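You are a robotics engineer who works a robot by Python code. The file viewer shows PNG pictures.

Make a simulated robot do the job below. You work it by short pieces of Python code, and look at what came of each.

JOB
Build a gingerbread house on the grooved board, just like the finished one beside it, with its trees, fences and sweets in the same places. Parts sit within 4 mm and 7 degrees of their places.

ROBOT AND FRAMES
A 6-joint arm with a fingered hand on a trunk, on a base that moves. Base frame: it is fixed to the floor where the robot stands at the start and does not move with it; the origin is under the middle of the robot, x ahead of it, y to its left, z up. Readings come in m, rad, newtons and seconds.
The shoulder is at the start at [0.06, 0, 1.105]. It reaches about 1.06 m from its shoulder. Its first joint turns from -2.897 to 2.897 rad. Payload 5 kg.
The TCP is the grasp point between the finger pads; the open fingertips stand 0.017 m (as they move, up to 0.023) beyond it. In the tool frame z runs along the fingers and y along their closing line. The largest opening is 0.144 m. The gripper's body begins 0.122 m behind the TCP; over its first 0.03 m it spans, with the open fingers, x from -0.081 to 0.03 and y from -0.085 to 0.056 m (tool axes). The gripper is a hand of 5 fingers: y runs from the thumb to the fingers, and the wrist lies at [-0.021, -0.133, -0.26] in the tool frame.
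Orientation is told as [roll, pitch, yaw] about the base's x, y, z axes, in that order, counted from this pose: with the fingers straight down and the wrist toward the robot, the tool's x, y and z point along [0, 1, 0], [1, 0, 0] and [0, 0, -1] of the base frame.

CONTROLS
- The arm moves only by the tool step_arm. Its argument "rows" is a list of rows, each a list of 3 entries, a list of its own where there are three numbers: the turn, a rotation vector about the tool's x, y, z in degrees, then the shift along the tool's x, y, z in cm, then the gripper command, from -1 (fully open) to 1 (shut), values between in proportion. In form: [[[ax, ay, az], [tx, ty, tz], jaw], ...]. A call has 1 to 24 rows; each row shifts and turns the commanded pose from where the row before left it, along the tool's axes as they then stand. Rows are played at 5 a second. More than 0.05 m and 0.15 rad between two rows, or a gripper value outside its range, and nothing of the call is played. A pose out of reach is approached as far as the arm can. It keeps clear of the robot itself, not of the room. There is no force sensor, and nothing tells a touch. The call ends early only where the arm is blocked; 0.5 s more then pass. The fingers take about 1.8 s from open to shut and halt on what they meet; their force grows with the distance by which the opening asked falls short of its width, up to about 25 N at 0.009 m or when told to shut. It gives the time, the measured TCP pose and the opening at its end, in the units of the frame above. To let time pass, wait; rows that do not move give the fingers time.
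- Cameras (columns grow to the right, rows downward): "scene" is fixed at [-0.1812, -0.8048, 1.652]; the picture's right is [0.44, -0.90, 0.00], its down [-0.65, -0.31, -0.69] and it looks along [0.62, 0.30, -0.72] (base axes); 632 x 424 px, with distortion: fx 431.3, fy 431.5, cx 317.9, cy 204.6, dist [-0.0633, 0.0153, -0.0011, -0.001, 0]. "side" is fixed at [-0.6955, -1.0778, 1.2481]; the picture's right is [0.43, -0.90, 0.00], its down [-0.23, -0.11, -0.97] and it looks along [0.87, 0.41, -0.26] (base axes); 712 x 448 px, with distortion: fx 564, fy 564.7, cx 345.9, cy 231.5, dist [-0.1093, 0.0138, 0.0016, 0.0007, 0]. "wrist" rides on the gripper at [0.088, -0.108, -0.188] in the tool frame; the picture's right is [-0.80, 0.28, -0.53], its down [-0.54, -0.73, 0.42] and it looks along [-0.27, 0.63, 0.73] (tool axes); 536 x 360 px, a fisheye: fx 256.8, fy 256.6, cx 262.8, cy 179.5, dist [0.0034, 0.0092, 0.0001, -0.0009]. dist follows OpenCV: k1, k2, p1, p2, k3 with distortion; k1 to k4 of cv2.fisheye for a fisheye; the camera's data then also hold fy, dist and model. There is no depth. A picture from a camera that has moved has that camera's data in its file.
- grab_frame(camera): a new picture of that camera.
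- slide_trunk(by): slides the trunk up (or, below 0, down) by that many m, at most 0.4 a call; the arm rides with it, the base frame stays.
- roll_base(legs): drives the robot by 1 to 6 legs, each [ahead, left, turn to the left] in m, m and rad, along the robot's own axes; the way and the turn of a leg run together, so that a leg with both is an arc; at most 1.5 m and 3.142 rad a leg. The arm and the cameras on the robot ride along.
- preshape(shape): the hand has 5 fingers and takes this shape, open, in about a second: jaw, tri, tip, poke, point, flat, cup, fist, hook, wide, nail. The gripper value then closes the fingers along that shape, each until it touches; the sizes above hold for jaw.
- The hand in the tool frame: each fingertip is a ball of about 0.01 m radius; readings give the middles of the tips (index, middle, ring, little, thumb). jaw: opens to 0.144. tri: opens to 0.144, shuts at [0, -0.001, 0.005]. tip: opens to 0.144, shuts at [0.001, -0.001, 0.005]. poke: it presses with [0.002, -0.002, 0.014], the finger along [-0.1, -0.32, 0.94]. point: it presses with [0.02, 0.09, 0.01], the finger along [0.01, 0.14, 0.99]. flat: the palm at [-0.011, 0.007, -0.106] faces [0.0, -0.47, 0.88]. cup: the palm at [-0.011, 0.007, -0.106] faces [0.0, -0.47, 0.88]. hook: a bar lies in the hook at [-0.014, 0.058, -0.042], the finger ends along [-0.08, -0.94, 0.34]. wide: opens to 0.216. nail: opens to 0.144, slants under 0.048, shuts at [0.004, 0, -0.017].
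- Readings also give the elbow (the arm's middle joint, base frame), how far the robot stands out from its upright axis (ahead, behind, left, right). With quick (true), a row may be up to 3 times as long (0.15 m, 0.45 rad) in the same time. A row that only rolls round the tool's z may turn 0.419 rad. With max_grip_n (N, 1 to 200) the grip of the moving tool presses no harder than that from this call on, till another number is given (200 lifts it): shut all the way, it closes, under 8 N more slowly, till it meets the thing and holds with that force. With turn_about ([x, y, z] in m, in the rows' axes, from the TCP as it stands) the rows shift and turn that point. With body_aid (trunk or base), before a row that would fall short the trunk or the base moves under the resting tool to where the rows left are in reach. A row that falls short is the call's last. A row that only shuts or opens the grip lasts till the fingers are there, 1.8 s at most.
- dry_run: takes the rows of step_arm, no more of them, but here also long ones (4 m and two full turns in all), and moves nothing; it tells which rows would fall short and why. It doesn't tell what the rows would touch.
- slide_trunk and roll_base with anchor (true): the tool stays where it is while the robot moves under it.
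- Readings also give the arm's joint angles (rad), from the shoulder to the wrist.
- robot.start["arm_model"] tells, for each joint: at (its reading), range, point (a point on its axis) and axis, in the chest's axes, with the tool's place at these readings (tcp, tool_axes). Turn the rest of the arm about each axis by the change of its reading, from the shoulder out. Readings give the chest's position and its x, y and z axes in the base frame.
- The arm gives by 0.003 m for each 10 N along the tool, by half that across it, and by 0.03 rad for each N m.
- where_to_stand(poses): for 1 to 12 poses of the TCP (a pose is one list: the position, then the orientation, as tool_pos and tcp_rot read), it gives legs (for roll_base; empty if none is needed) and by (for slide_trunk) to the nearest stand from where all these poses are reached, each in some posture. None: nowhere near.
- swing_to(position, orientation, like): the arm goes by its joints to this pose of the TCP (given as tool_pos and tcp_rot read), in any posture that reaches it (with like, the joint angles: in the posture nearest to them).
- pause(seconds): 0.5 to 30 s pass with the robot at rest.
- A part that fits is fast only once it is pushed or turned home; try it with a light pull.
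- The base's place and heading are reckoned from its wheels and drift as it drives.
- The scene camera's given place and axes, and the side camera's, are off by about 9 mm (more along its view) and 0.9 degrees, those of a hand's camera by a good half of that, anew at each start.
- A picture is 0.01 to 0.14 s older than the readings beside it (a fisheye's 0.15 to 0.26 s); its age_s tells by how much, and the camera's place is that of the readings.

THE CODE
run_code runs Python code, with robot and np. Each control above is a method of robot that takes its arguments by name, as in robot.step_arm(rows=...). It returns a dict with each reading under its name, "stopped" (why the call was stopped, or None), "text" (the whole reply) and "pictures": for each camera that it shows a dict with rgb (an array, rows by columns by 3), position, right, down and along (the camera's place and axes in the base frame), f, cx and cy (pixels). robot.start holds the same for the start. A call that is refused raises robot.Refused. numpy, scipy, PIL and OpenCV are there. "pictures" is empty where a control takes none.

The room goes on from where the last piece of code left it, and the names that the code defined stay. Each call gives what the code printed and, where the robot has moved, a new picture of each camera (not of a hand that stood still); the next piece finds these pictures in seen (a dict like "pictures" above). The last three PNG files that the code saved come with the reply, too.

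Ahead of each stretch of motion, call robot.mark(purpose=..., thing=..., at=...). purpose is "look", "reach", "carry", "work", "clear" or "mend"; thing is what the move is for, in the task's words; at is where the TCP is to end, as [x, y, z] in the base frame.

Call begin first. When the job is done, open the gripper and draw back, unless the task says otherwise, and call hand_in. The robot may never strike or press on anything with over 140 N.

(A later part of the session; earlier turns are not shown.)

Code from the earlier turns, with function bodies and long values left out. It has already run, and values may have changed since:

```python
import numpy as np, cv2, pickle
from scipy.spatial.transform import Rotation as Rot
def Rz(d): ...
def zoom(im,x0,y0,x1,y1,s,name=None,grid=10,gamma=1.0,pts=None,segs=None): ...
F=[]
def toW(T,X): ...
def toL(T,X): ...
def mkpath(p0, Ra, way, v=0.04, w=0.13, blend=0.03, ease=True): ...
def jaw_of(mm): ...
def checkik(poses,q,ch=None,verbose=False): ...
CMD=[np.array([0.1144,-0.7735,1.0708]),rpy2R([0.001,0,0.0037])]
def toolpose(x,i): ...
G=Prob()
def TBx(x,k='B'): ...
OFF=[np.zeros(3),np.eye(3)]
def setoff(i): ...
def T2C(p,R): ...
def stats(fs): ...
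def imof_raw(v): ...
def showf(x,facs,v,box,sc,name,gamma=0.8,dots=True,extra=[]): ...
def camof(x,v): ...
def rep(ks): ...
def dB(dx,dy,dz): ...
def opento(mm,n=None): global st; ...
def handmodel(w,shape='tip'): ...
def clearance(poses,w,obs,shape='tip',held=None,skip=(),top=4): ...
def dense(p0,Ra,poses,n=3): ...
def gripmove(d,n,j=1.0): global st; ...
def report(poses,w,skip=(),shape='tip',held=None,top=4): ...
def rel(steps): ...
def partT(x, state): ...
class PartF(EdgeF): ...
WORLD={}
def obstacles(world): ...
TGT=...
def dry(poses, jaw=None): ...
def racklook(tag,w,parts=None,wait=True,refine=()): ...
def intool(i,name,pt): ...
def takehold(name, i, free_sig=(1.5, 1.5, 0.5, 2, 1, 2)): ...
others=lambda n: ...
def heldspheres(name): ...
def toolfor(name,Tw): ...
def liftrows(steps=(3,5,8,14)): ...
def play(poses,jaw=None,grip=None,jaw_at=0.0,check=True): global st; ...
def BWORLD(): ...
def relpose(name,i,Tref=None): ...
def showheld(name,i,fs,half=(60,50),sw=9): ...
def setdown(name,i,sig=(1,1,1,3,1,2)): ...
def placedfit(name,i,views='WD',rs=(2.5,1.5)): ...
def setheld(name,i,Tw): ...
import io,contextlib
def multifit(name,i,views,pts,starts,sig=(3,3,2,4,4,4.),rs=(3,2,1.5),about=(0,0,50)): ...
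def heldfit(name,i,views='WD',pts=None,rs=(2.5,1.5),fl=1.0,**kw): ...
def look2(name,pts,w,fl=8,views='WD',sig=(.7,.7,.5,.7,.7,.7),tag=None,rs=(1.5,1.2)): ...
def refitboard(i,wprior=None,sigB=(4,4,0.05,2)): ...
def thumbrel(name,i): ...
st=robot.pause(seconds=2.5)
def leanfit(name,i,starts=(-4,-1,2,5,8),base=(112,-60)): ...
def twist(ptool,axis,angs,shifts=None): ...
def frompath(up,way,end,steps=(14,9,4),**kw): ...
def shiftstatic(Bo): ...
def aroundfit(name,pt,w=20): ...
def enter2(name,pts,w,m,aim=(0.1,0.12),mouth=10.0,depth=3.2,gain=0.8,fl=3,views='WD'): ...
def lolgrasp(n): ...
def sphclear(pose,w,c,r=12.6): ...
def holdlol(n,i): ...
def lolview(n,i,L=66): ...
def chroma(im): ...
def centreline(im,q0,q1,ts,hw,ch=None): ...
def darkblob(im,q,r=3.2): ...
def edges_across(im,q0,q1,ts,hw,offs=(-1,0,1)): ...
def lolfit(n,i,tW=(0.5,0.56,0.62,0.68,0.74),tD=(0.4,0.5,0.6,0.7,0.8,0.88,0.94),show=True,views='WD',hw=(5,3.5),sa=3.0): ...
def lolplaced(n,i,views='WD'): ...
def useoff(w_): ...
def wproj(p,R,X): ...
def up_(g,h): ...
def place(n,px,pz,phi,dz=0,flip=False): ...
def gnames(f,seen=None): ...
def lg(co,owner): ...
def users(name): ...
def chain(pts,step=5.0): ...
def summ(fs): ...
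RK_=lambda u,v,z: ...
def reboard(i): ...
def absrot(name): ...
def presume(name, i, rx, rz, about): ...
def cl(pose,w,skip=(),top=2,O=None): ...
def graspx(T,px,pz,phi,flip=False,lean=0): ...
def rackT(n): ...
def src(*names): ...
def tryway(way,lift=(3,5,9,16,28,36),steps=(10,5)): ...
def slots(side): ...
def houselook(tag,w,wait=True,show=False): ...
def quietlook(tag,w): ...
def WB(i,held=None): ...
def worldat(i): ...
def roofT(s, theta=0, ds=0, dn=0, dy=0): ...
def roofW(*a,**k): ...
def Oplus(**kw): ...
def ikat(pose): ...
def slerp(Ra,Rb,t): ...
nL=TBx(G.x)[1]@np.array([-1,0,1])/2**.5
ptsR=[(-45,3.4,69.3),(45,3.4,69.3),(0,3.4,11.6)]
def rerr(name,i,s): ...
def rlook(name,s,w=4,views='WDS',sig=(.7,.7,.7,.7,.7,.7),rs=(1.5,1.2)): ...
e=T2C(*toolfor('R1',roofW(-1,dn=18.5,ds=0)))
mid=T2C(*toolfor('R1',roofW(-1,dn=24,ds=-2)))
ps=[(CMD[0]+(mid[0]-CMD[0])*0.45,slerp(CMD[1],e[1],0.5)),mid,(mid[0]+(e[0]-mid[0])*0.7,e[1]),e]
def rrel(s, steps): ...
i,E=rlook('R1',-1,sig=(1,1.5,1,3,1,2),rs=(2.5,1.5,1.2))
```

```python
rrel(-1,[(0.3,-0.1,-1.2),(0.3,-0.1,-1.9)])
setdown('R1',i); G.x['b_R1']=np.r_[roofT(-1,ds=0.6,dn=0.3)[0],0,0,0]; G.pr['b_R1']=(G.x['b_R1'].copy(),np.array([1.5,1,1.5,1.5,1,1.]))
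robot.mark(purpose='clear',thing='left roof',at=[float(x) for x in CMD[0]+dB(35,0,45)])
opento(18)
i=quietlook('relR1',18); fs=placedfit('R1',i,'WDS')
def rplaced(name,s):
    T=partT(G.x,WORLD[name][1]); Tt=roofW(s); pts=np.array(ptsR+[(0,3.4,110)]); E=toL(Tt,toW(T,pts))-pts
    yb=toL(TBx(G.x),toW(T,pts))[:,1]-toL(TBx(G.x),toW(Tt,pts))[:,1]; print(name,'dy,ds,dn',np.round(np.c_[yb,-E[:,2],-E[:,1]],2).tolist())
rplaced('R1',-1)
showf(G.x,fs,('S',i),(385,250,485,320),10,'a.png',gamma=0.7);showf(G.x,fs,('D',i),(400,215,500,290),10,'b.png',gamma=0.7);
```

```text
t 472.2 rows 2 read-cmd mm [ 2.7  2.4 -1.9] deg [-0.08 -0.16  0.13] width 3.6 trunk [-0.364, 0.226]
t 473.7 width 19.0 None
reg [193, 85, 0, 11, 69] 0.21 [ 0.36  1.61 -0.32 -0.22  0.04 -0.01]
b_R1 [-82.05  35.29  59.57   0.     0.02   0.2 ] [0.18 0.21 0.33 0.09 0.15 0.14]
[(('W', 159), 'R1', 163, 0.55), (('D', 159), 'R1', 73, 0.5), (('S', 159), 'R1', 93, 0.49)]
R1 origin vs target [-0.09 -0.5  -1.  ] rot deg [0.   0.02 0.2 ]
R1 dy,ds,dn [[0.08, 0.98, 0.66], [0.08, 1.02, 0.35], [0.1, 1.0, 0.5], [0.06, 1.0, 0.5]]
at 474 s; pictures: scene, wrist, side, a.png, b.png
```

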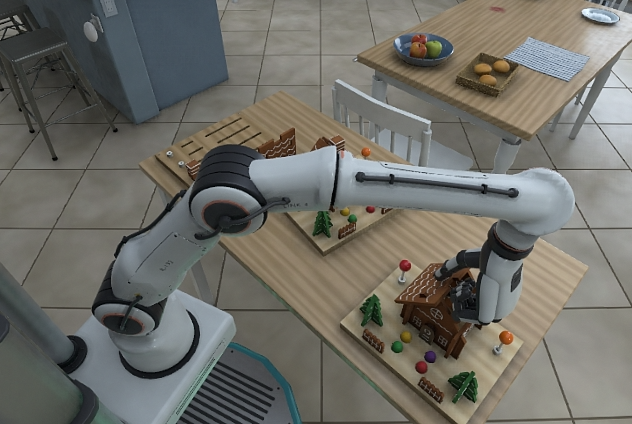

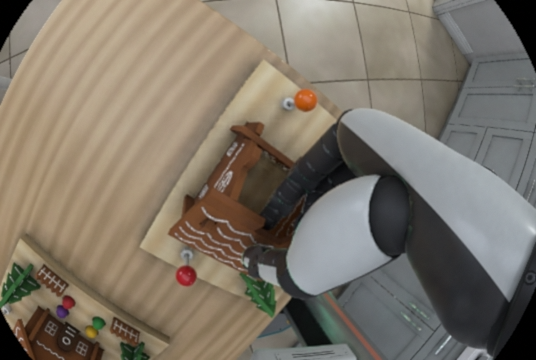

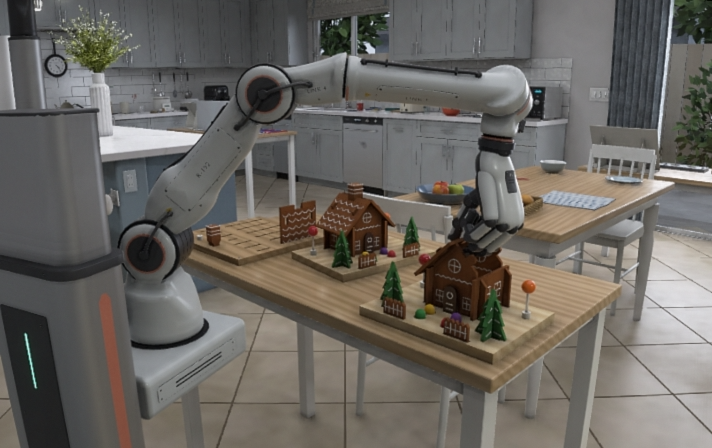

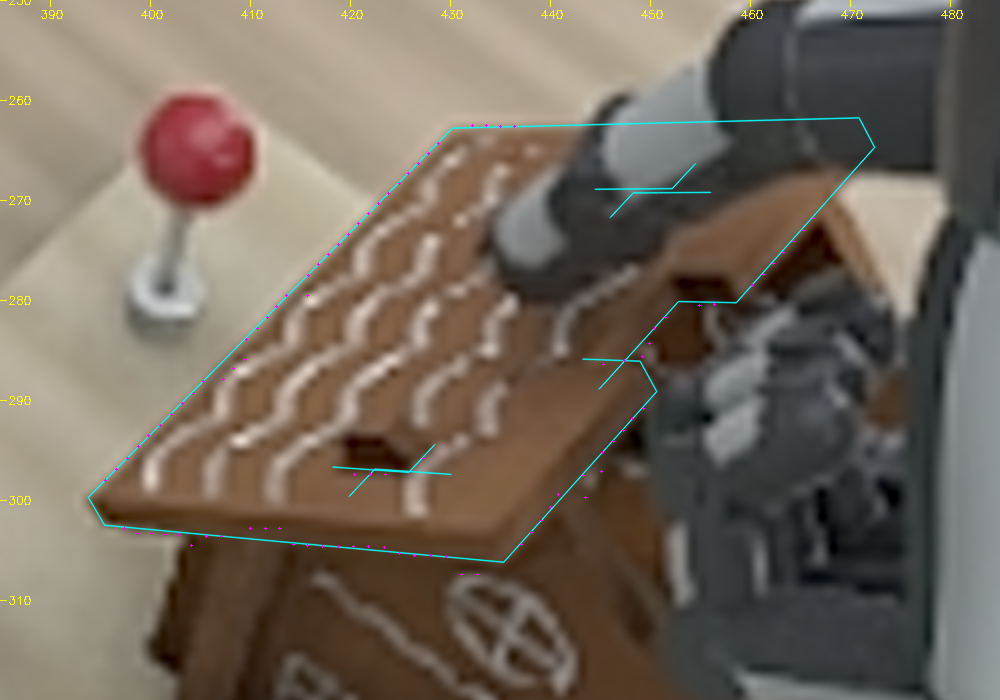

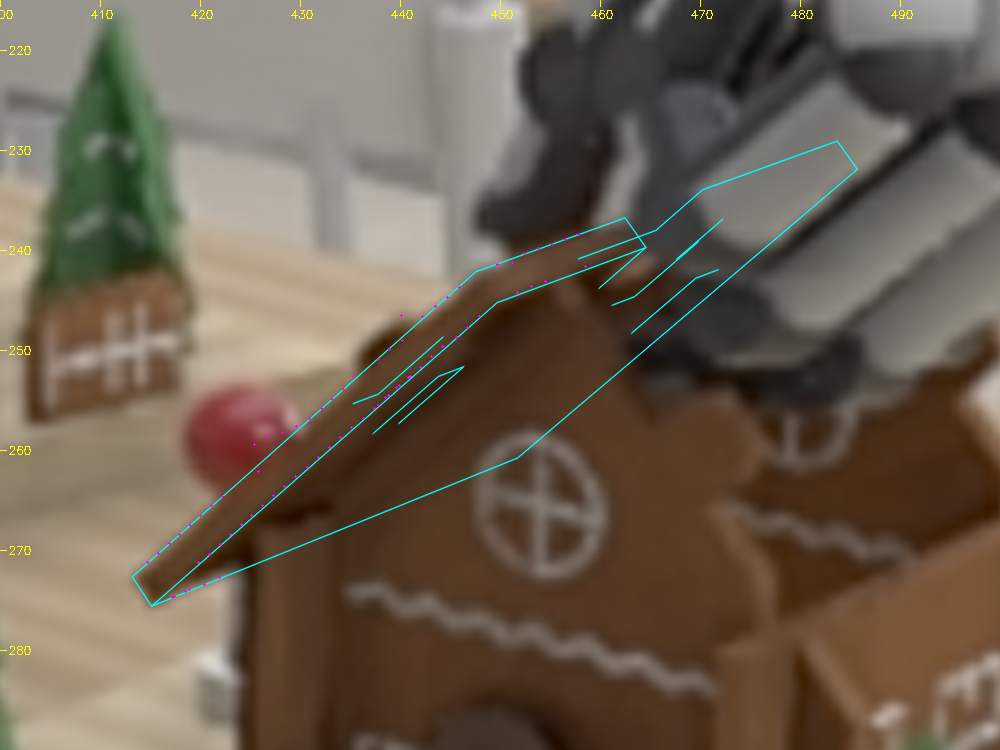

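```python
OBS=obstacles(WORLD); print(np.round(G.x['r_R2'],2))
G.x['r_R2']=np.array([230.4,35.6,-9.1,0.2,-0.1,-0.1])
OBS=obstacles(WORLD)
gR2=graspx(rackT('R2'),0,87,0,flip=True,lean=-2.0); print(gR2[0],cl(gR2,24,top=4))
OFF[0]=np.array([0.0003,0.002,-0.003]); OFF[1]=np.eye(3)
end=T2C(*gR2)
uL=TBx(G.x)[1]@np.array([1,0,1])/2**.5
up=[(CMD[0]+uL*d*1e-3+[0,0,h*1e-3],CMD[1]) for d,h in ((4,0),(12,0),(24,0),(37,3),(47,14))]
way=[((0.36,-0.80,1.04),slerp(CMD[1],end[1],0.2)),((0.46,-0.55,1.08),slerp(CMD[1],end[1],0.75)),((0.56,-0.36,1.06),end[1])]
ps=frompath(up,way,up_(end,0),steps=(22,16,9,4))
report(ps,20,top=8); dry(ps)
print(np.round([p for p,_ in ps],3)[::2])
c=checkik(ps,st['joint angles'],np.array(st['chest position']),verbose=True)
```

```text
[230.69  36.31  -9.07   0.66  -0.28  -0.02]
[ 0.6307 -0.2885  0.9025] [(7.4, 'R2', 'thumb'), (57.7, 'mhouse', 'index'), (66.4, 'rack', 'thumb'), (84.1, 'table', 'thumb')]
26 rows err 0.0 smin 0.047 step 0.17 q [-0.26  0.52  0.    1.36 -1.25  2.07  1.53] [(3.4, 'R2', 'thumb', 77), (3.6, 'R1', 'thumb', 3), (14.9, 'G2', 'ring', 0), (30.4, 'G1', 'index', 0), (34.4, 'W2', 'index', 0), (45.9, 'W1', 'index', 0), (57.3, 'mhouse', 'index', 77), (62.4, 'door', 'index', 0)]
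every row is in reach
[[ 0.347 -0.827  0.948]
 [ 0.343 -0.84   0.962]
 [ 0.338 -0.856  0.992]
 [ 0.357 -0.806  1.032]
 [ 0.389 -0.727  1.052]
 [ 0.422 -0.645  1.065]
 [ 0.455 -0.563  1.077]
 [ 0.495 -0.484  1.073]
 [ 0.536 -0.405  1.065]
 [ 0.579 -0.341  1.032]
 [ 0.623 -0.298  0.968]
 [ 0.63  -0.29   0.934]
 [ 0.63  -0.29   0.909]]
[ 0.347 -0.827  0.948] [ 1.16  0.59  1.07 -0.63  1.95  0.11] 0.0 0.072
[ 0.346 -0.832  0.954] [ 1.17  0.61  1.03 -0.65  1.99  0.09] 0.0 0.069
[ 0.343 -0.84   0.962] [ 1.18  0.64  0.96 -0.68  2.04  0.05] 0.0 0.064
[ 0.34  -0.849  0.974] [ 1.19  0.67  0.88 -0.72  2.12  0.  ] 0.0 0.057
[ 0.338 -0.856  0.992] [ 1.2   0.71  0.77 -0.79  2.23 -0.07] 0.0 0.047
[ 0.344 -0.84   1.006] [ 1.16  0.61  0.88 -0.76  2.14  0.01] 0.0 0.056
[ 0.357 -0.806  1.032] [ 1.1   0.46  1.05 -0.75  2.03  0.14] 0.0 0.07
[ 0.373 -0.768  1.045] [ 1.01  0.32  1.2  -0.75  1.93  0.27] 0.0 0.081
[ 0.389 -0.727  1.052] [ 0.92  0.2   1.34 -0.78  1.86  0.41] 0.0 0.091
[ 0.406 -0.686  1.058] [ 0.8   0.11  1.44 -0.82  1.83  0.54] 0.0 0.097
[ 0.422 -0.645  1.065] [ 0.68  0.04  1.52 -0.9   1.83  0.66] 0.0 0.101
[ 0.438 -0.604  1.071] [ 0.54 -0.01  1.57 -0.99  1.86  0.78] 0.0 0.103
[ 0.455 -0.563  1.077] [ 0.4  -0.04  1.59 -1.09  1.92  0.88] 0.0 0.103
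[ 0.474 -0.523  1.077] [ 0.27 -0.03  1.59 -1.17  1.99  0.97] 0.0 0.102
[ 0.495 -0.484  1.073] [ 0.15  0.01  1.57 -1.24  2.06  1.04] 0.0 0.098
[ 0.516 -0.444  1.069] [ 0.04  0.06  1.54 -1.31  2.14  1.1 ] 0.0 0.094
[ 0.536 -0.405  1.065] [-0.07  0.13  1.48 -1.38  2.23  1.13] 0.0 0.087
[ 0.557 -0.368  1.057] [-0.15  0.21  1.41 -1.46  2.31  1.15] 0.0 0.079
[ 0.579 -0.341  1.032] [-0.2   0.29  1.37 -1.44  2.3   1.21] 0.0 0.077
[ 0.601 -0.32   1.   ] [-0.23  0.37  1.34 -1.39  2.26  1.29] 0.0 0.077
[ 0.623 -0.298  0.968] [-0.25  0.46  1.29 -1.36  2.23  1.36] 0.0 0.075
[ 0.63  -0.29   0.956] [-0.26  0.49  1.27 -1.35  2.22  1.38] 0.0 0.074
[ 0.63  -0.29   0.934] [-0.26  0.5   1.31 -1.3   2.15  1.44] 0.0 0.078
[ 0.63  -0.29   0.918] [-0.26  0.51  1.33 -1.27  2.11  1.49] 0.0 0.081
[ 0.63  -0.29   0.909] [-0.26  0.51  1.35 -1.26  2.08  1.51] 0.0 0.083
[ 0.63  -0.29   0.905] [-0.26  0.52  1.36 -1.25  2.07  1.53] 0.0 0.083
at 474 s; pictures: scene, wrist, side
```

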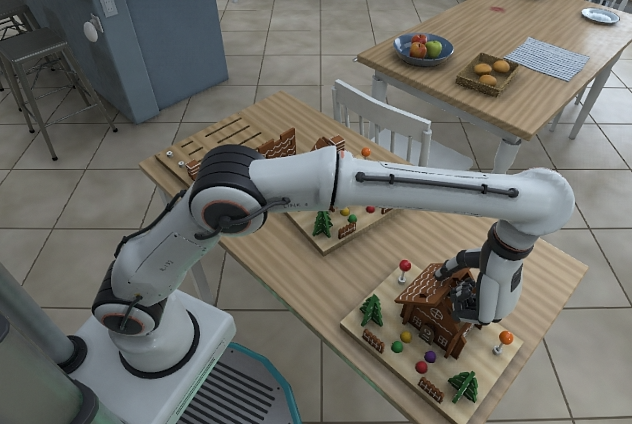

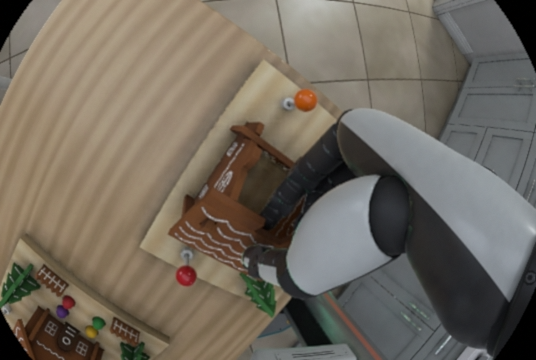

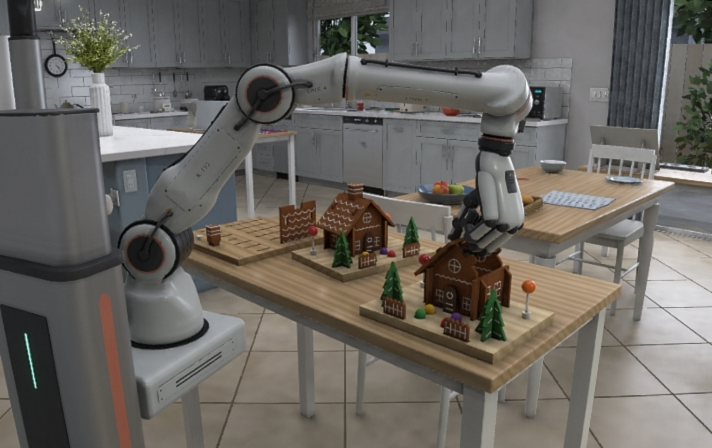

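```python
up=[(CMD[0]+uL*d*1e-3+nL*n_*1e-3+[0,0,h*1e-3],CMD[1]) for d,n_,h in ((4,0.5,0),(12,1.2,0),(24,1.5,0),(36,1.5,3),(44,1.5,15))]
way=[((0.36,-0.80,1.04),slerp(CMD[1],end[1],0.2)),((0.46,-0.55,1.08),slerp(CMD[1],end[1],0.75)),((0.575,-0.35,1.05),end[1]),(end[0]+[-0.004,-0.004,0.085],end[1])]
ps=frompath(up,way,end,steps=(22,16,9,4))
report(ps[:12],19,top=3); print(clearance(dense(ps[11][0],ps[11][1],ps[12:]),26,OBS,'tip',None,(),3))
assert dry(ps)
robot.mark(purpose='reach',thing='right roof',at=[float(x) for x in gR2[0]])
play(ps,jaw=jaw_of(26),jaw_at=0.35)
i,e=aroundfit('R2',(0,0,87),26)
k='b_R1'; G.pr[k]=(G.x[k].copy(),np.array([1,1,1,1,1,1.])); fs=placedfit('R1',i,'SD'); rplaced('R1',-1)
showf(G.x,fs,('S',i),(385,250,505,350),8,'b.png',gamma=0.7);showf(G.x,fs,('D',i),(400,215,520,315),8,'c.png',gamma=0.7);
```

```text
12 rows err 0.0 smin 0.049 step 0.16 q [ 0.53 -0.02  0.    1.57 -0.99  1.87  0.79] [(3.2, 'R1', 'thumb', 0), (15.1, 'G2', 'ring', 0), (30.4, 'G1', 'index', 0)]
[(6.4, 'R2', 'thumb', 41), (55.5, 'mhouse', 'index', 41), (69.3, 'rack', 'thumb', 41)]
every row is in reach
t 480.9 rows 26 read-cmd mm [ 2.4  0.3 -2.6] deg [-0.11  0.04  0.02] width 25.6 trunk [-0.364, 0.226]
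w160 [-1.48 -0.8  -0.38 -0.05  0.04 -0.02] [0.22 0.29 0.51 0.12 0.1  0.13]
true-cmd [ 0.31 -0.51 -2.29] [-0.11  0.05  0.04]
r_R2 [230.55  35.85  -8.89   0.28  -0.17  -0.01] [0.3  0.61 0.44 0.35 0.22 0.28]
[(('W', 160), 'R2', 135, 0.17)]
off [-0.94 -2.22  0.42]
b_R1 [-81.56  35.02  59.9    0.03   0.09   0.2 ] [0.24 0.44 0.35 0.16 0.36 0.17]
[(('S', 160), 'R1', 115, 0.51), (('D', 160), 'R1', 97, 0.49)]
R1 origin vs target [ 0.18 -0.39 -0.42] rot deg [0.03 0.09 0.2 ]
R1 dy,ds,dn [[-0.28, 0.35, 0.58], [-0.28, 0.49, 0.26], [-0.19, 0.42, 0.39], [-0.35, 0.42, 0.44]]
at 481 s; pictures: scene, wrist, side, a.png, b.png, c.png
```

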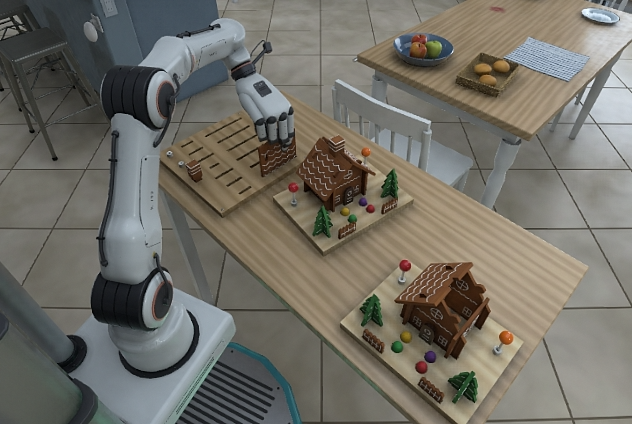

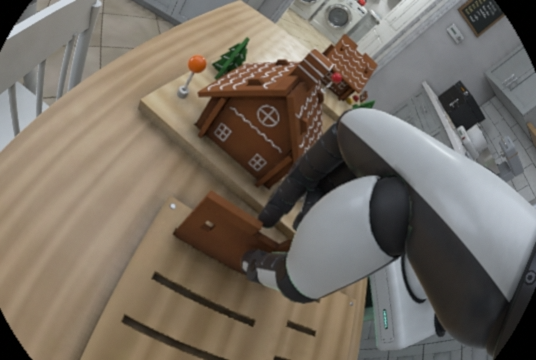

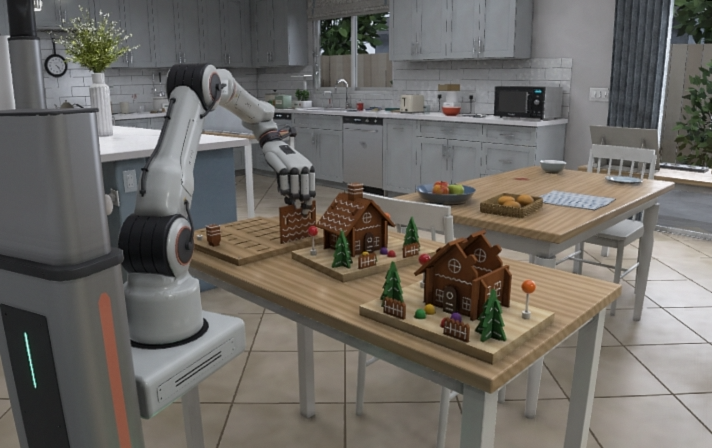

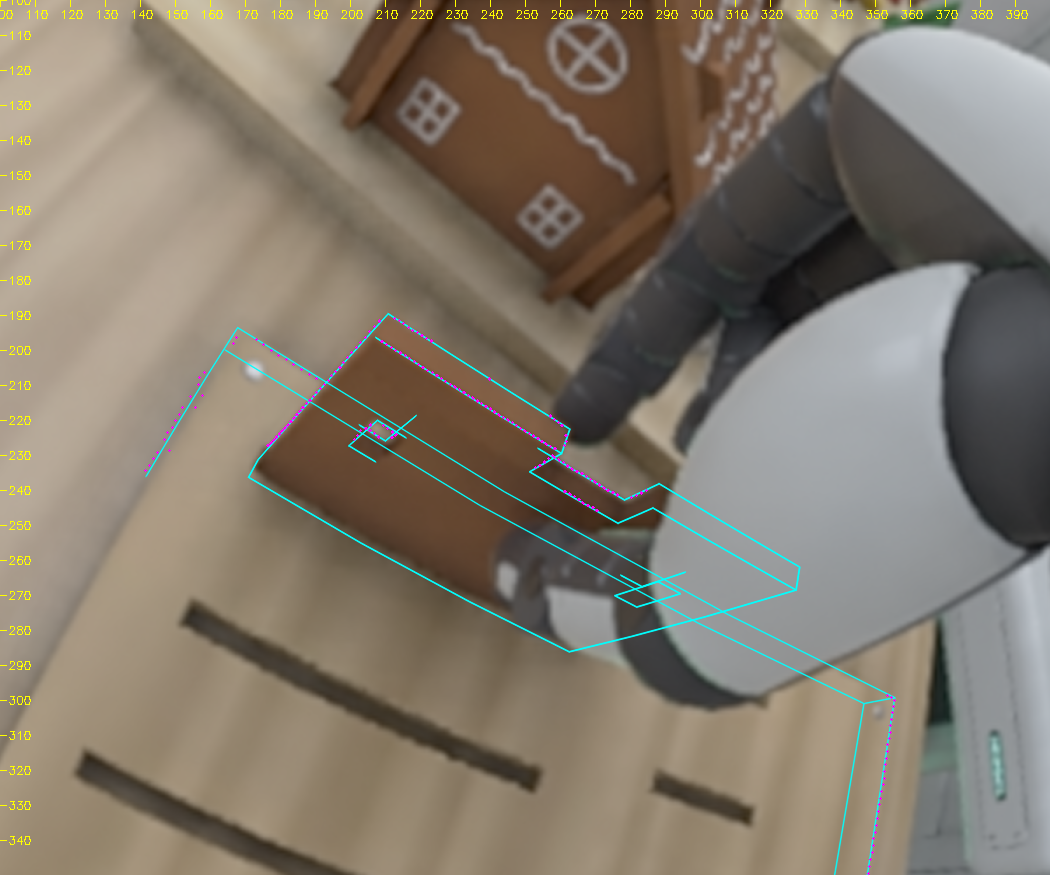

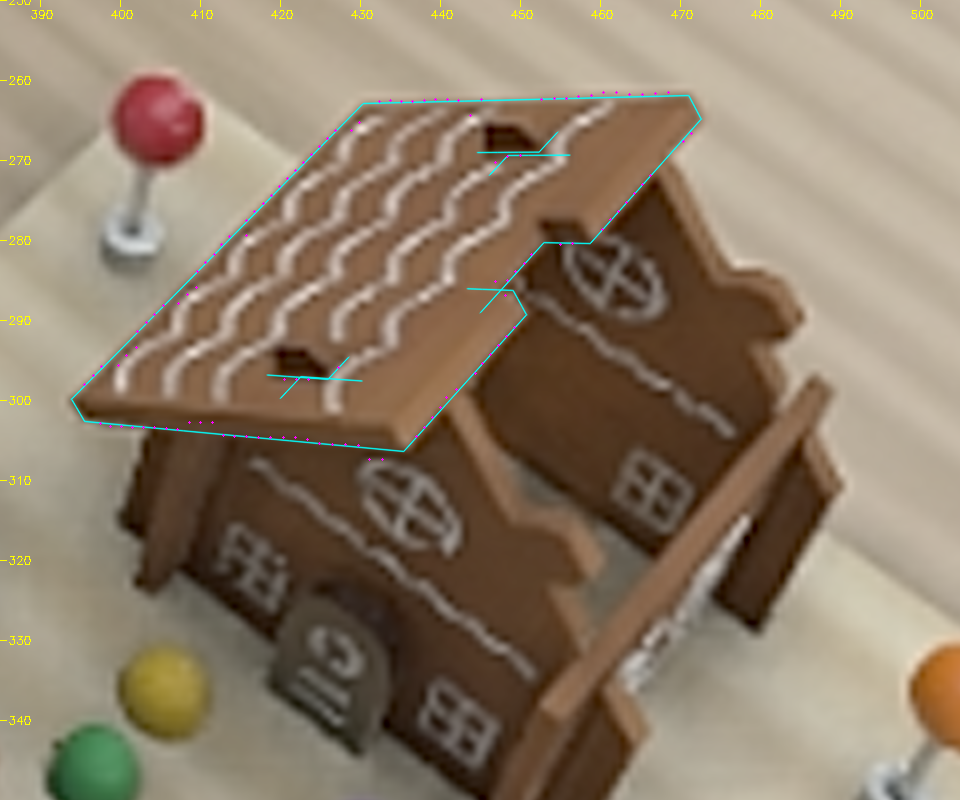

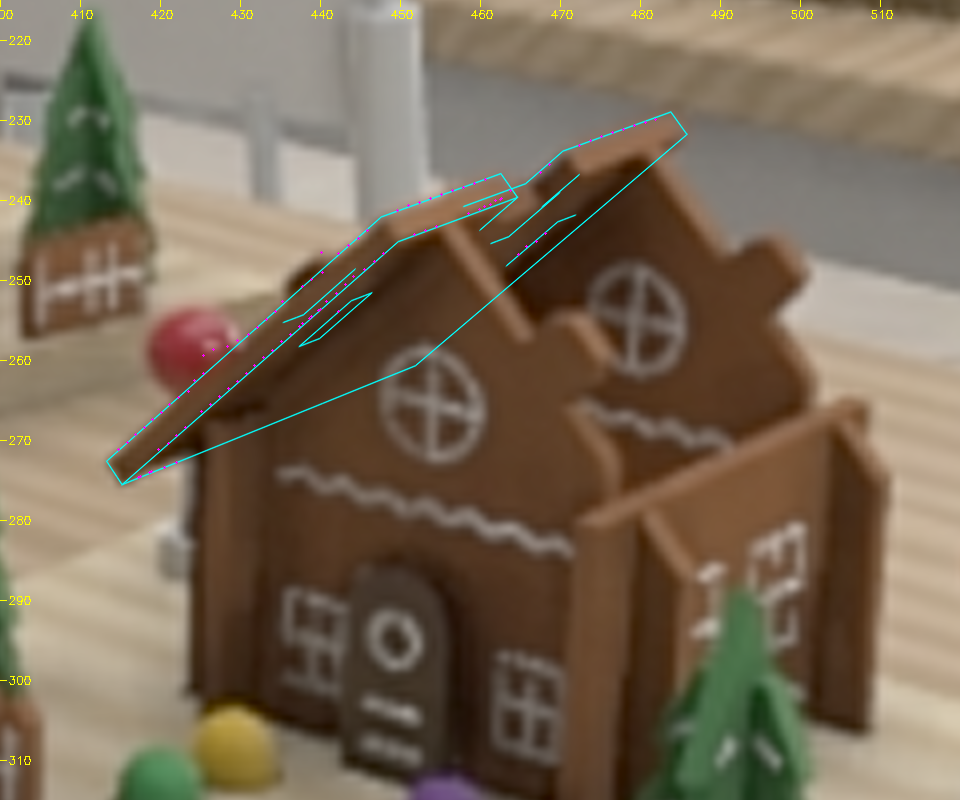

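```python
gripmove(CMD[1]@np.array([0,-2.2,2.4])*1e-3,16)
i=racklook('gripR2',4,others('R2'))
fs=takehold('R2',i); print(intool(i,'R2',(0,0,85)))
# same plate, frame turned half round so that it is described like the other held plates
st_=WORLD['R2'][1]; WORLD['R2']=('roof',('tool',st_[1],st_[2]@Rz(180),st_[3])); print(absrot('R2'),intool(i,'R2',(0,0,85)))
fs=[PartF(('W',i),'R2',WORLD)]; G.solve(fs,free=['h_R2'],rs=(1.5,1.2)); stats(fs); print(absrot('R2'),intool(i,'R2',(0,0,85)))
showf(G.x,F[i]['facs']+fs,('W',i),(150,160,340,300),5,'a.png',gamma=0.7)
zoom(imof_raw(('W',i)),255,35,355,125,10,'b.png',gamma=0.8);
```

```text
t 483.3 width 6.0 None tips [[2.0, 11.0, 5.0], [-12.3, -4.7, -74.2], [1.0, -11.1, 2.8]] read-cmd [ 1.9  1.4 -3.8]
w161 [ 1.44 -1.42  0.83 -0.04 -0.02 -0.01] [0.55 0.59 0.73 0.14 0.14 0.14]
true-cmd [ 1.96  0.27 -2.11] [-0.11  0.01 -0.01]
r_R2 [231.95  36.01  -8.59   1.09  -0.26   0.21] [0.29 0.66 0.43 0.38 0.21 0.35]
[(('W', 161), 'R2', 143, 0.24)]
h_R2 [ 0.3772 -3.916  89.8629] [  -0.38   -5.02 -179.71]
[0.0277 0.8281 4.9962]
[-3.1991  0.2418  0.2204] [0.0277 0.8281 4.9962]
[(('W', 161), 'R2', 213, 0.3)]
[-2.0169  0.1127 -0.0412] [-0.0097  0.8772  4.531 ]
at 484 s; pictures: scene, wrist, side, a.png, b.png
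```

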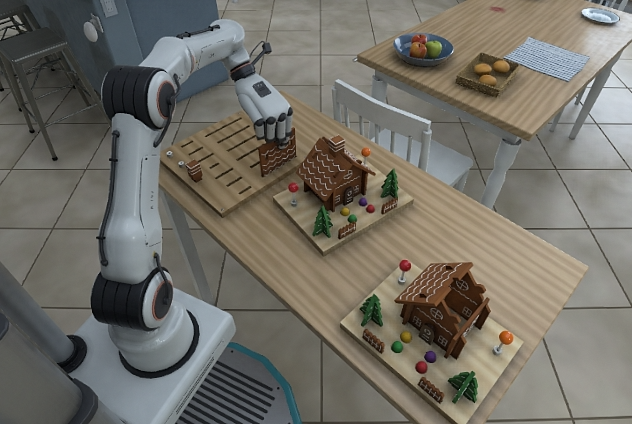

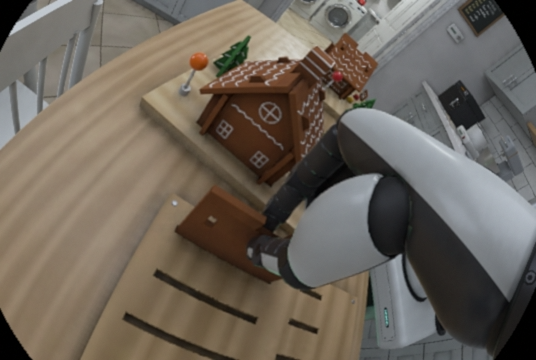

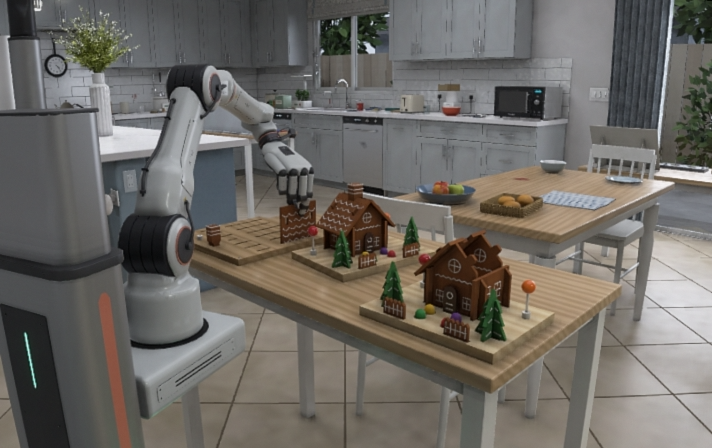

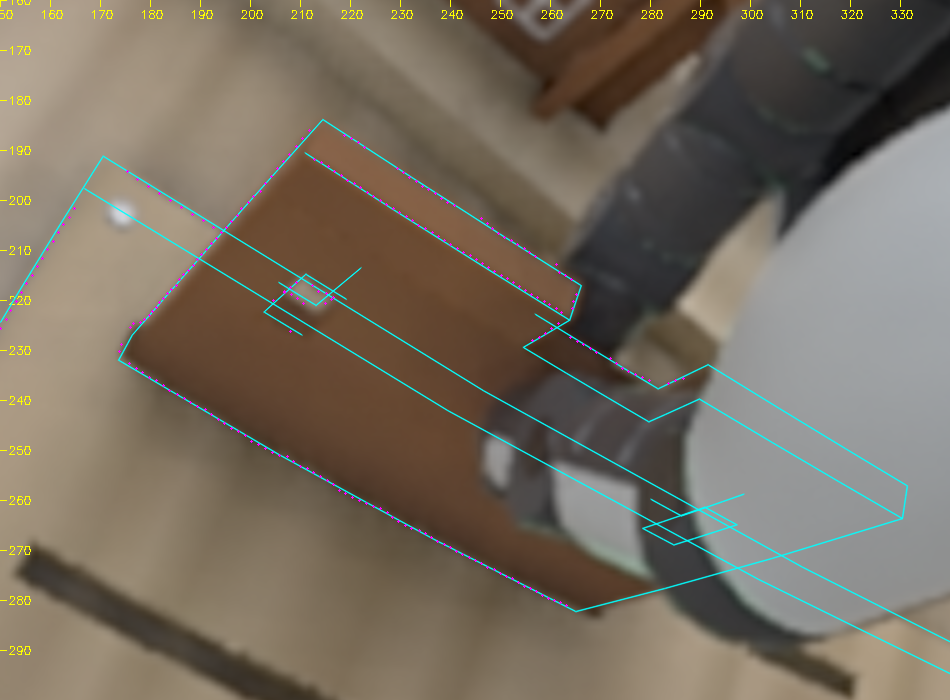

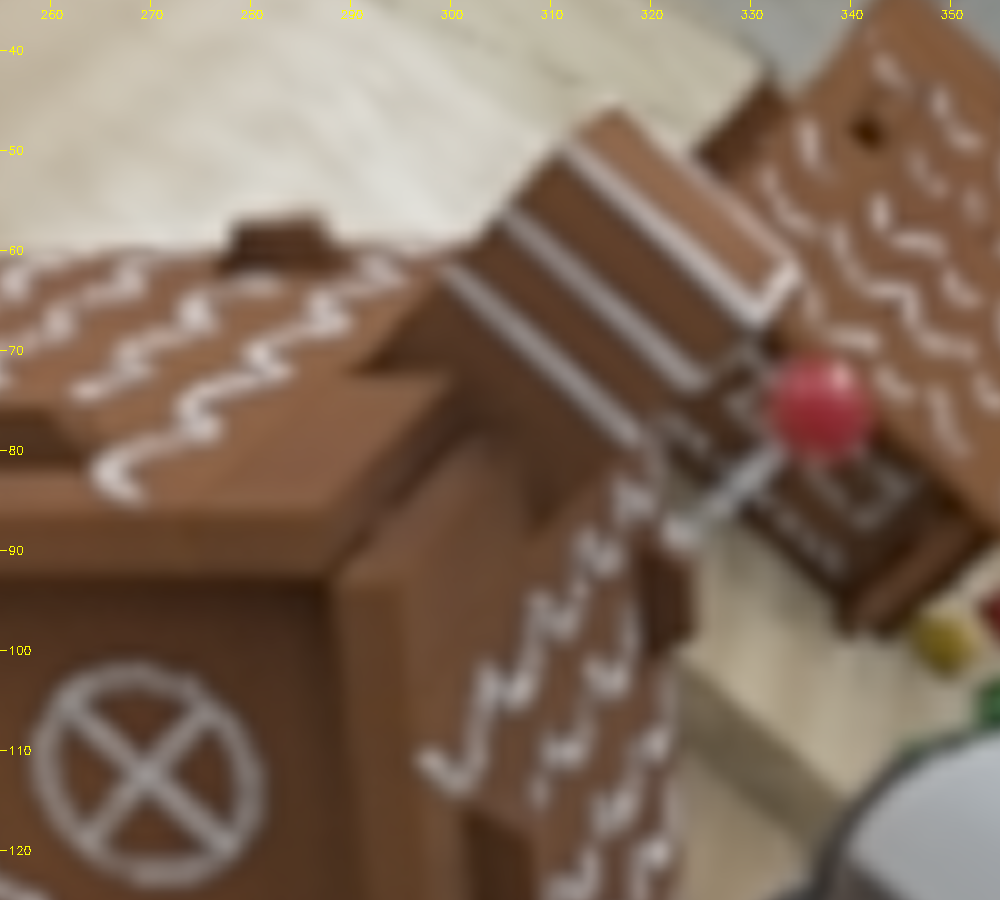

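```python
def roofF(*a,**k): p,R=roofW(1,*a,**k); return p,R@Rz(180)
TGT['R2']=(roofT(1)[0],roofT(1)[1]@Rz(180))
ptsF=[(45,-3.4,69.3),(-45,-3.4,69.3),(0,-3.4,11.6)]
presume('R2',i,-2.8,2.5,(0,0,85))
OBS=obstacles(WORLD)
def toolroll(theta,alpha,ds=0,dn=0,dy=0,hold=None):
    T=roofF(theta,ds,dn,dy)
    if hold is None: p,R=toolfor('R2',T)
    else:
        R=T[1]@hold[1].T; p=T[0]-R@hold[0]*1e-3
    c=toW(T,[0,0,85]); ax=T[1][:,0]*np.sign(T[1][:,0]@R[:,0]); Rr=Rot.from_rotvec(ax*np.radians(alpha)).as_matrix()
    return c+Rr@(p-c),Rr@R
for th,al,ds,dn in ((17,0,-3,16),(17,0,-2.5,1.5),(14,5,-2.3,0),(12,10,-2,0),(10,17,-1.5,0),(8,23,-1,0),(6.5,26,-0.7,0)):
    g=toolroll(th,al,ds,dn); tilt=np.degrees(np.arccos(-g[1][2,2]))
    hs=clearance([toolroll(th,0,ds,dn)],4,OBS,'tip',heldspheres('R2'),('G1','G2','R1','W2'),2)
    print(th,al,round(tilt,1),cl(g,6,top=3),hs)
OFF[0]=np.array([0.0,0.002,-0.0015]); OFF[1]=np.eye(3)
end=T2C(*toolroll(17,0,-5,16))
upl=liftrows((3,5,9,16,28,36))
pre=(end[0]+[0,0,0.035],end[1])
way=[((0.585,-0.315,1.075),CMD[1]),((0.49,-0.44,1.12),slerp(CMD[1],end[1],0.2)),((0.385,-0.72,1.11),slerp(CMD[1],end[1],0.8)),(end[0]+[0,0,0.085],end[1]),pre]
ps=upl+mkpath(upl[-1][0],upl[-1][1],way,v=0.047,w=0.149)+[(pre[0]+(end[0]-pre[0])*t,end[1]) for t in (0.55,0.88,1)]
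report(ps[3:],4,held=heldspheres('R2'),top=8); dry(ps)
print(np.round([p for p,_ in ps],3)[::2])
```

```text
presumed [-2.8   0.16  2.5 ] [ 0.1 -3.3 89.4  0.4 -0.1  2.3]
17 0 30.8 [(8.7, 'R1', 'thumb'), (32.1, 'G1', 'thumb'), (34.1, 'G2', 'thumb')] [(13.9, 'lolO', 'held', 0), (23.5, 'T2', 'held', 0)]
17 0 30.8 [(0.7, 'R1', 'thumb'), (29.5, 'G1', 'thumb'), (31.8, 'G2', 'thumb')] [(26.5, 'lolO', 'held', 0), (30.6, 'T1', 'held', 0)]
14 5 28.8 [(0.2, 'R1', 'thumb'), (29.3, 'G1', 'thumb'), (31.6, 'G2', 'thumb')] [(27.4, 'lolO', 'held', 0), (30.9, 'T1', 'held', 0)]
12 10 25.8 [(0.1, 'R1', 'thumb'), (29.3, 'G1', 'thumb'), (31.5, 'G2', 'thumb')] [(27.0, 'lolO', 'held', 0), (30.7, 'T1', 'held', 0)]
10 17 20.8 [(0.2, 'R1', 'thumb'), (29.4, 'G1', 'thumb'), (31.6, 'G2', 'thumb')] [(26.5, 'lolO', 'held', 0), (30.4, 'T1', 'held', 0)]
8 23 16.8 [(0.3, 'R1', 'thumb'), (29.5, 'G1', 'thumb'), (31.6, 'G2', 'thumb')] [(26.0, 'lolO', 'held', 0), (30.2, 'T1', 'held', 0)]
6.5 26 15.3 [(0.2, 'R1', 'thumb'), (29.5, 'G1', 'thumb'), (31.6, 'G2', 'thumb')] [(25.6, 'lolO', 'held', 0), (30.0, 'T1', 'held', 0)]
24 rows err 0.0 smin 0.059 step 0.13 q [ 0.8   0.17  0.    1.93 -1.74  1.2   1.66] [(1.5, 'rack', 'held', 0), (12.1, 'R1', 'thumb', 71), (13.1, 'lolO', 'held', 71), (19.0, 'G1', 'held', 71), (19.2, 'G2', 'held', 71), (19.3, 'table', 'held', 0), (24.4, 'T2', 'held', 71), (25.5, 'W2', 'held', 71)]
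every row is in reach
[[ 0.631 -0.288  0.906]
 [ 0.631 -0.288  0.92 ]
 [ 0.631 -0.288  0.964]
 [ 0.619 -0.295  1.019]
 [ 0.571 -0.334  1.081]
 [ 0.516 -0.405  1.107]
 [ 0.473 -0.485  1.118]
 [ 0.44  -0.572  1.115]
 [ 0.408 -0.659  1.112]
 [ 0.377 -0.746  1.101]
 [ 0.349 -0.83   1.073]
 [ 0.332 -0.884  1.021]
 [ 0.332 -0.884  0.986]
 [ 0.332 -0.884  0.97 ]]
at 484 s; pictures: scene, wrist, side
```

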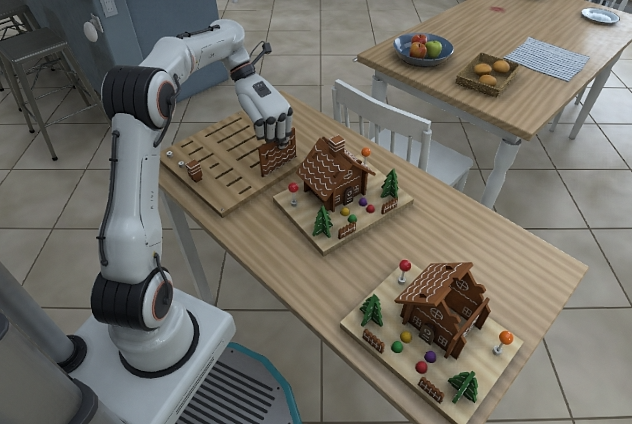

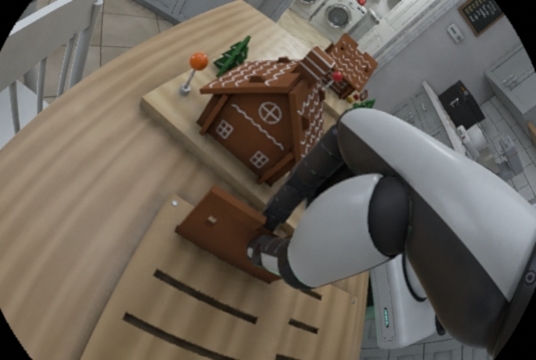

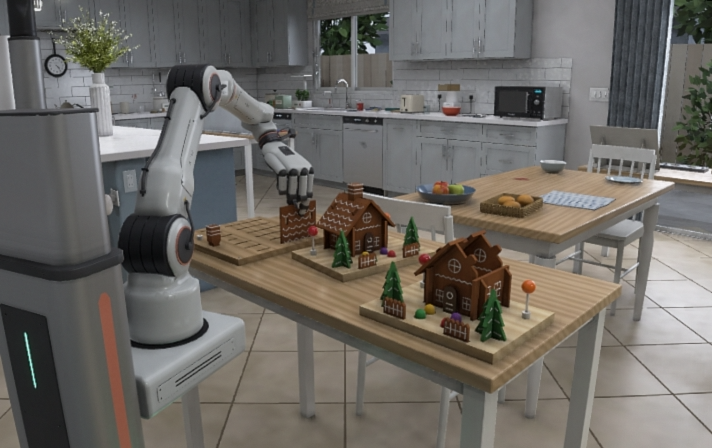

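```python
robot.mark(purpose='carry',thing='right roof',at=[float(x) for x in toolroll(7,25)[0]])
play(ps)
REG=['G1','G2','W1','R1']
i=houselook('hoverR2',5)
fs=multifit('R2',i,'WDS',ptsF,[(0,0,0,0,0,0),(0,0,0,3,0,0),(0,0,0,-3,0,0),(0,0,0,-6,0,0),(0,0,0,0,2,0),(0,0,0,0,-2,0),(0,0,0,0,0,-2)],about=(0,0,85))
print(absrot('R2'),intool(i,'R2',(0,0,85))); showheld('R2',i,fs)
print(np.round(np.array(st['fingertips'])*1e3,1).tolist())
```

```text
t 490.9 rows 27 read-cmd mm [ 1.3  2.1 -1.5] deg [-0.32 -0.18 -0.2 ] width 5.3 trunk [-0.364, 0.226]
w162 [-0.4  -0.58 -1.21 -0.09 -0.14  0.14] [0.13 0.13 0.17 0.08 0.05 0.05]
[(('W', 162), 'board', 94, 0.22), (('W', 162), 'G1', 48, 0.49), (('W', 162), 'G2', 23, 0.15), (('W', 162), 'W1', 7, 0.76), (('W', 162), 'R1', 221, 0.47)]
true-cmd [ 0.69  1.44 -2.31] [-0.45 -0.36  0.07]
353.4 [ 0.7 -5.8 89.  -1.3 -0.   2.2] (0, 0, 0, 0, 0, 0)
353.4 [ 0.7 -5.8 89.  -1.3 -0.   2.2] (0, 0, 0, 0, 0, -2)
353.3 [ 0.8 -5.8 89.  -1.3 -0.   2.2] (0, 0, 0, 0, 2, 0)
353.2 [ 0.7 -5.8 89.  -1.3 -0.   2.2] (0, 0, 0, 0, -2, 0)
h_R2 [ 0.72 -5.73 89.09 -1.28 -0.04  2.14] [0.17 0.1  0.15 0.08 0.12 0.1 ]
[(('W', 162), 'R2', 221, 0.21), (('D', 162), 'R2', 117, 0.43), (('S', 162), 'R2', 94, 0.34)]
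R2 origin vs target [-2.25 11.04 -0.39] rot deg [-18.37   0.56  -0.39]
  pts-target [[-1.54, 32.68, -3.23], [-1.53, 33.42, -2.47], [-2.15, 14.87, 0.09]]
[-4.4792  0.2588  2.3594] [  65.5075 -604.5663 -279.1299]
[[2.0, 11.0, 5.0], [-12.5, -3.0, -83.8], [-36.3, -6.7, -93.0], [-51.5, -7.1, -99.2], [-0.5, -11.5, 4.7]]
at 491 s; pictures: scene, wrist, side, a.png, b.png, c.png
```

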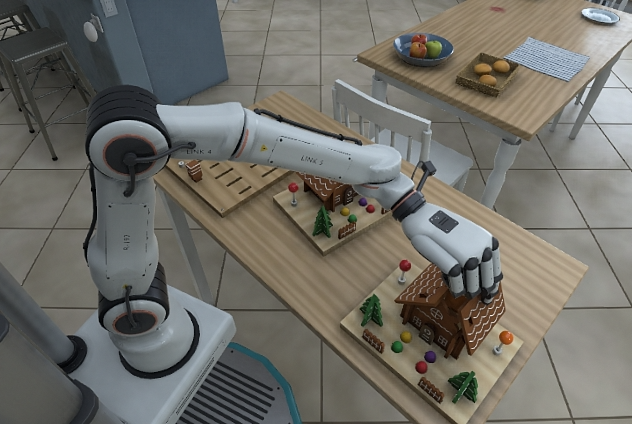

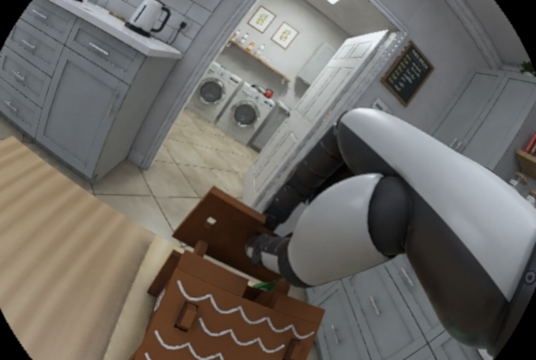

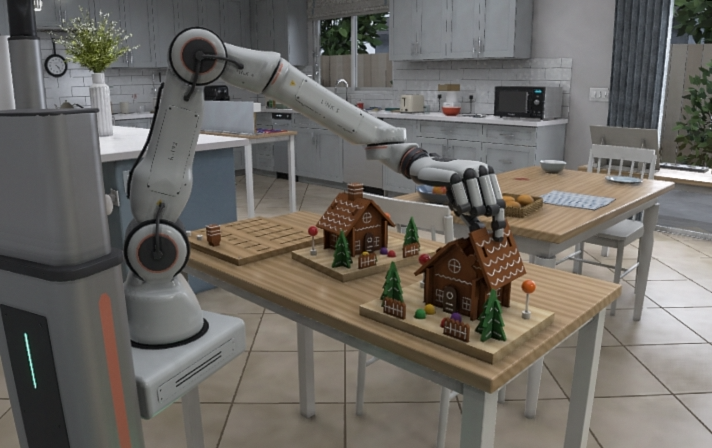

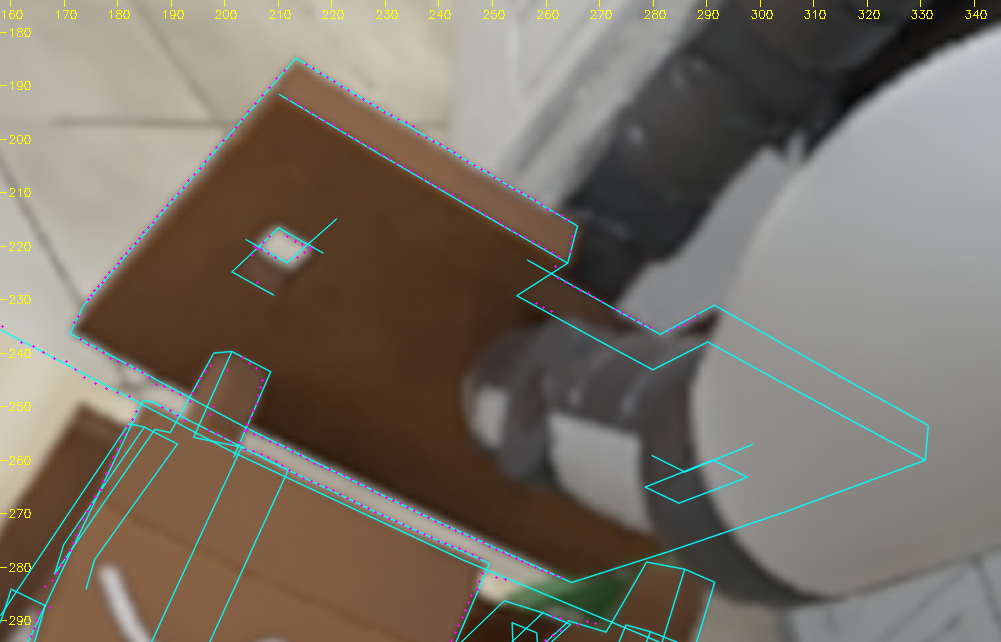

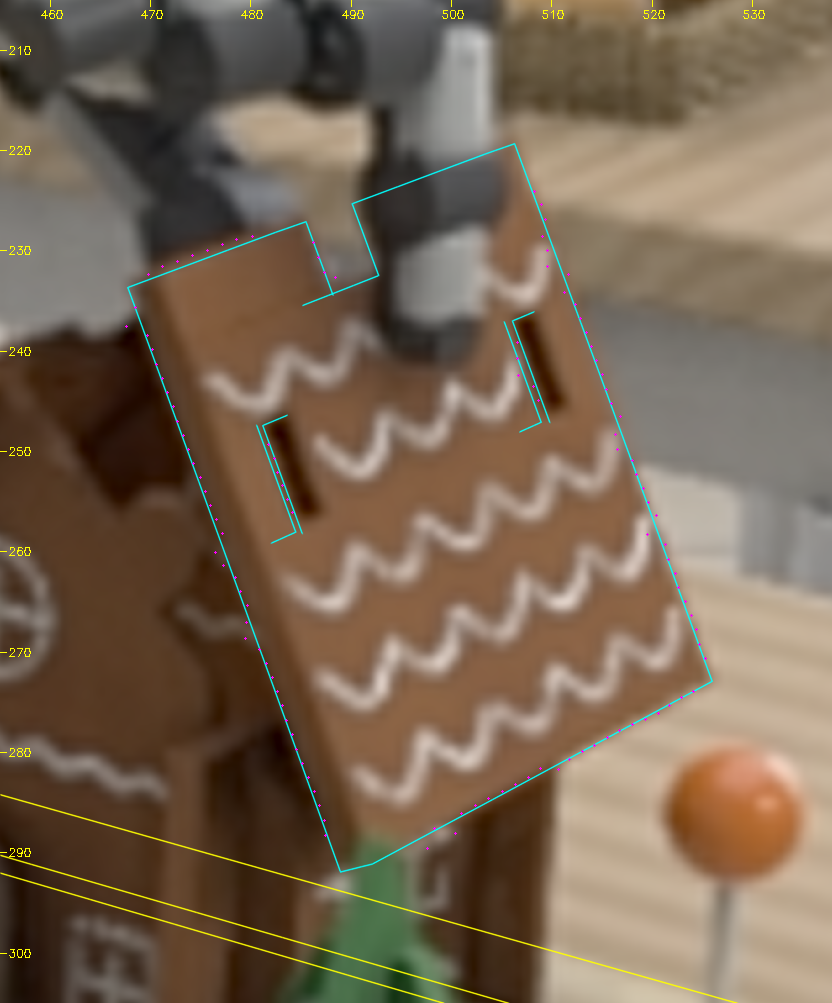

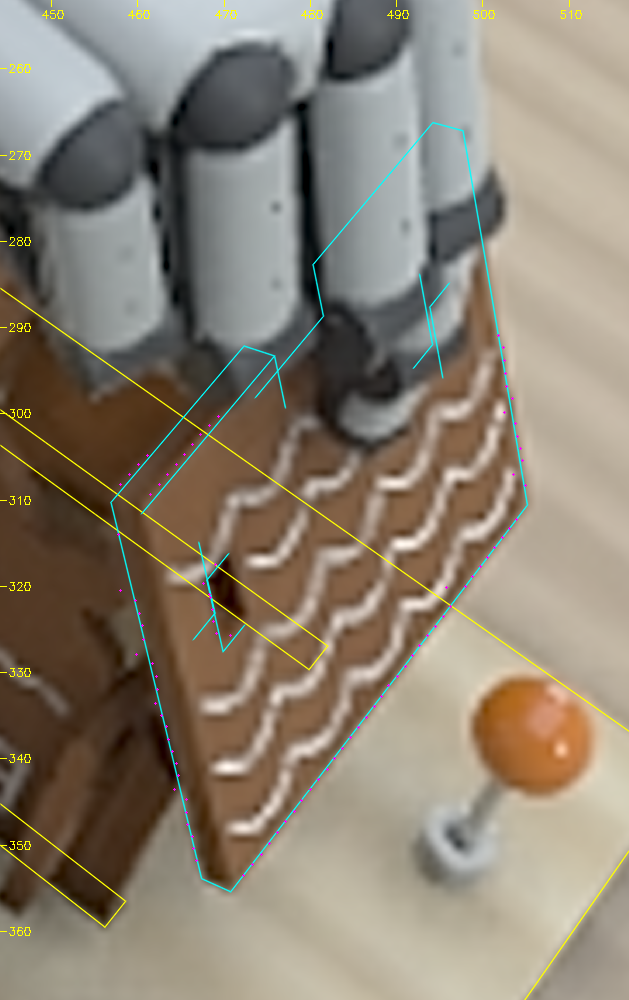

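```python
G.pr['b_R1']=(G.x['b_R1'].copy(),np.array([.8,.8,.8,.5,.5,.5]))
W160={k:v for k,v in BWORLD().items() if k!='R2'}
fsR=F[i]['facs']+[PartF((c,160),'R1',W160) for c in 'SD']
G.solve(fsR,free=['b_R1','w%d'%i],rs=(1.5,1.2),it=2); rep(['b_R1','w%d'%i]); stats(fsR); rplaced('R1',-1); setoff(i)
def spherecircles(v,names,w,i_):
    S_,L_=handmodel(w); cam=camof(G.x,v); p,R=toolpose(G.x,i_); segs=[]
    cp=None
    for s,l in zip(S_,L_):
        if l in names and s[2]>-60:
            c=p+R@s[:3]*1e-3
            o=CAMPOS(v); d=(c-o)/np.linalg.norm(c-o); a=np.cross(d,[0,0,1.]); a/=np.linalg.norm(a); b=np.cross(d,a)
            t=np.linspace(0,2*np.pi,25); q=cam.proj(c+s[3]*1e-3*(np.outer(np.cos(t),a)+np.outer(np.sin(t),b))); segs.append(q)
    return segs
cam=camof(G.x,('W',i)); print(cam.__dict__.keys())
```

```text
b_R1 [-81.51  35.48  59.86   0.01   0.15  -0.05] [0.17 0.16 0.22 0.14 0.1  0.13]
w162 [-0.17 -0.64 -1.18 -0.05 -0.07  0.08] [0.18 0.21 0.22 0.09 0.07 0.06]
[(('W', 162), 'board', 96, 0.22), (('W', 162), 'G1', 51, 0.39), (('W', 162), 'G2', 22, 0.17), (('W', 162), 'W1', 6, 0.5), (('W', 162), 'R1', 232, 0.47), (('S', 160), 'R1', 116, 0.36), (('D', 160), 'R1', 95, 0.33)]
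R1 dy,ds,dn [[0.09, 0.3, 0.31], [0.09, 0.53, 0.38], [0.24, 0.41, 0.33], [-0.02, 0.41, 0.36]]
true-cmd [ 0.92  1.39 -2.28] [-0.4  -0.29  0.  ]
dict_keys(['C', 'R', 'fx', 'fy', 'cx', 'cy', 'd', 'fish'])
at 491 s; pictures: none, as the robot has not moved
```

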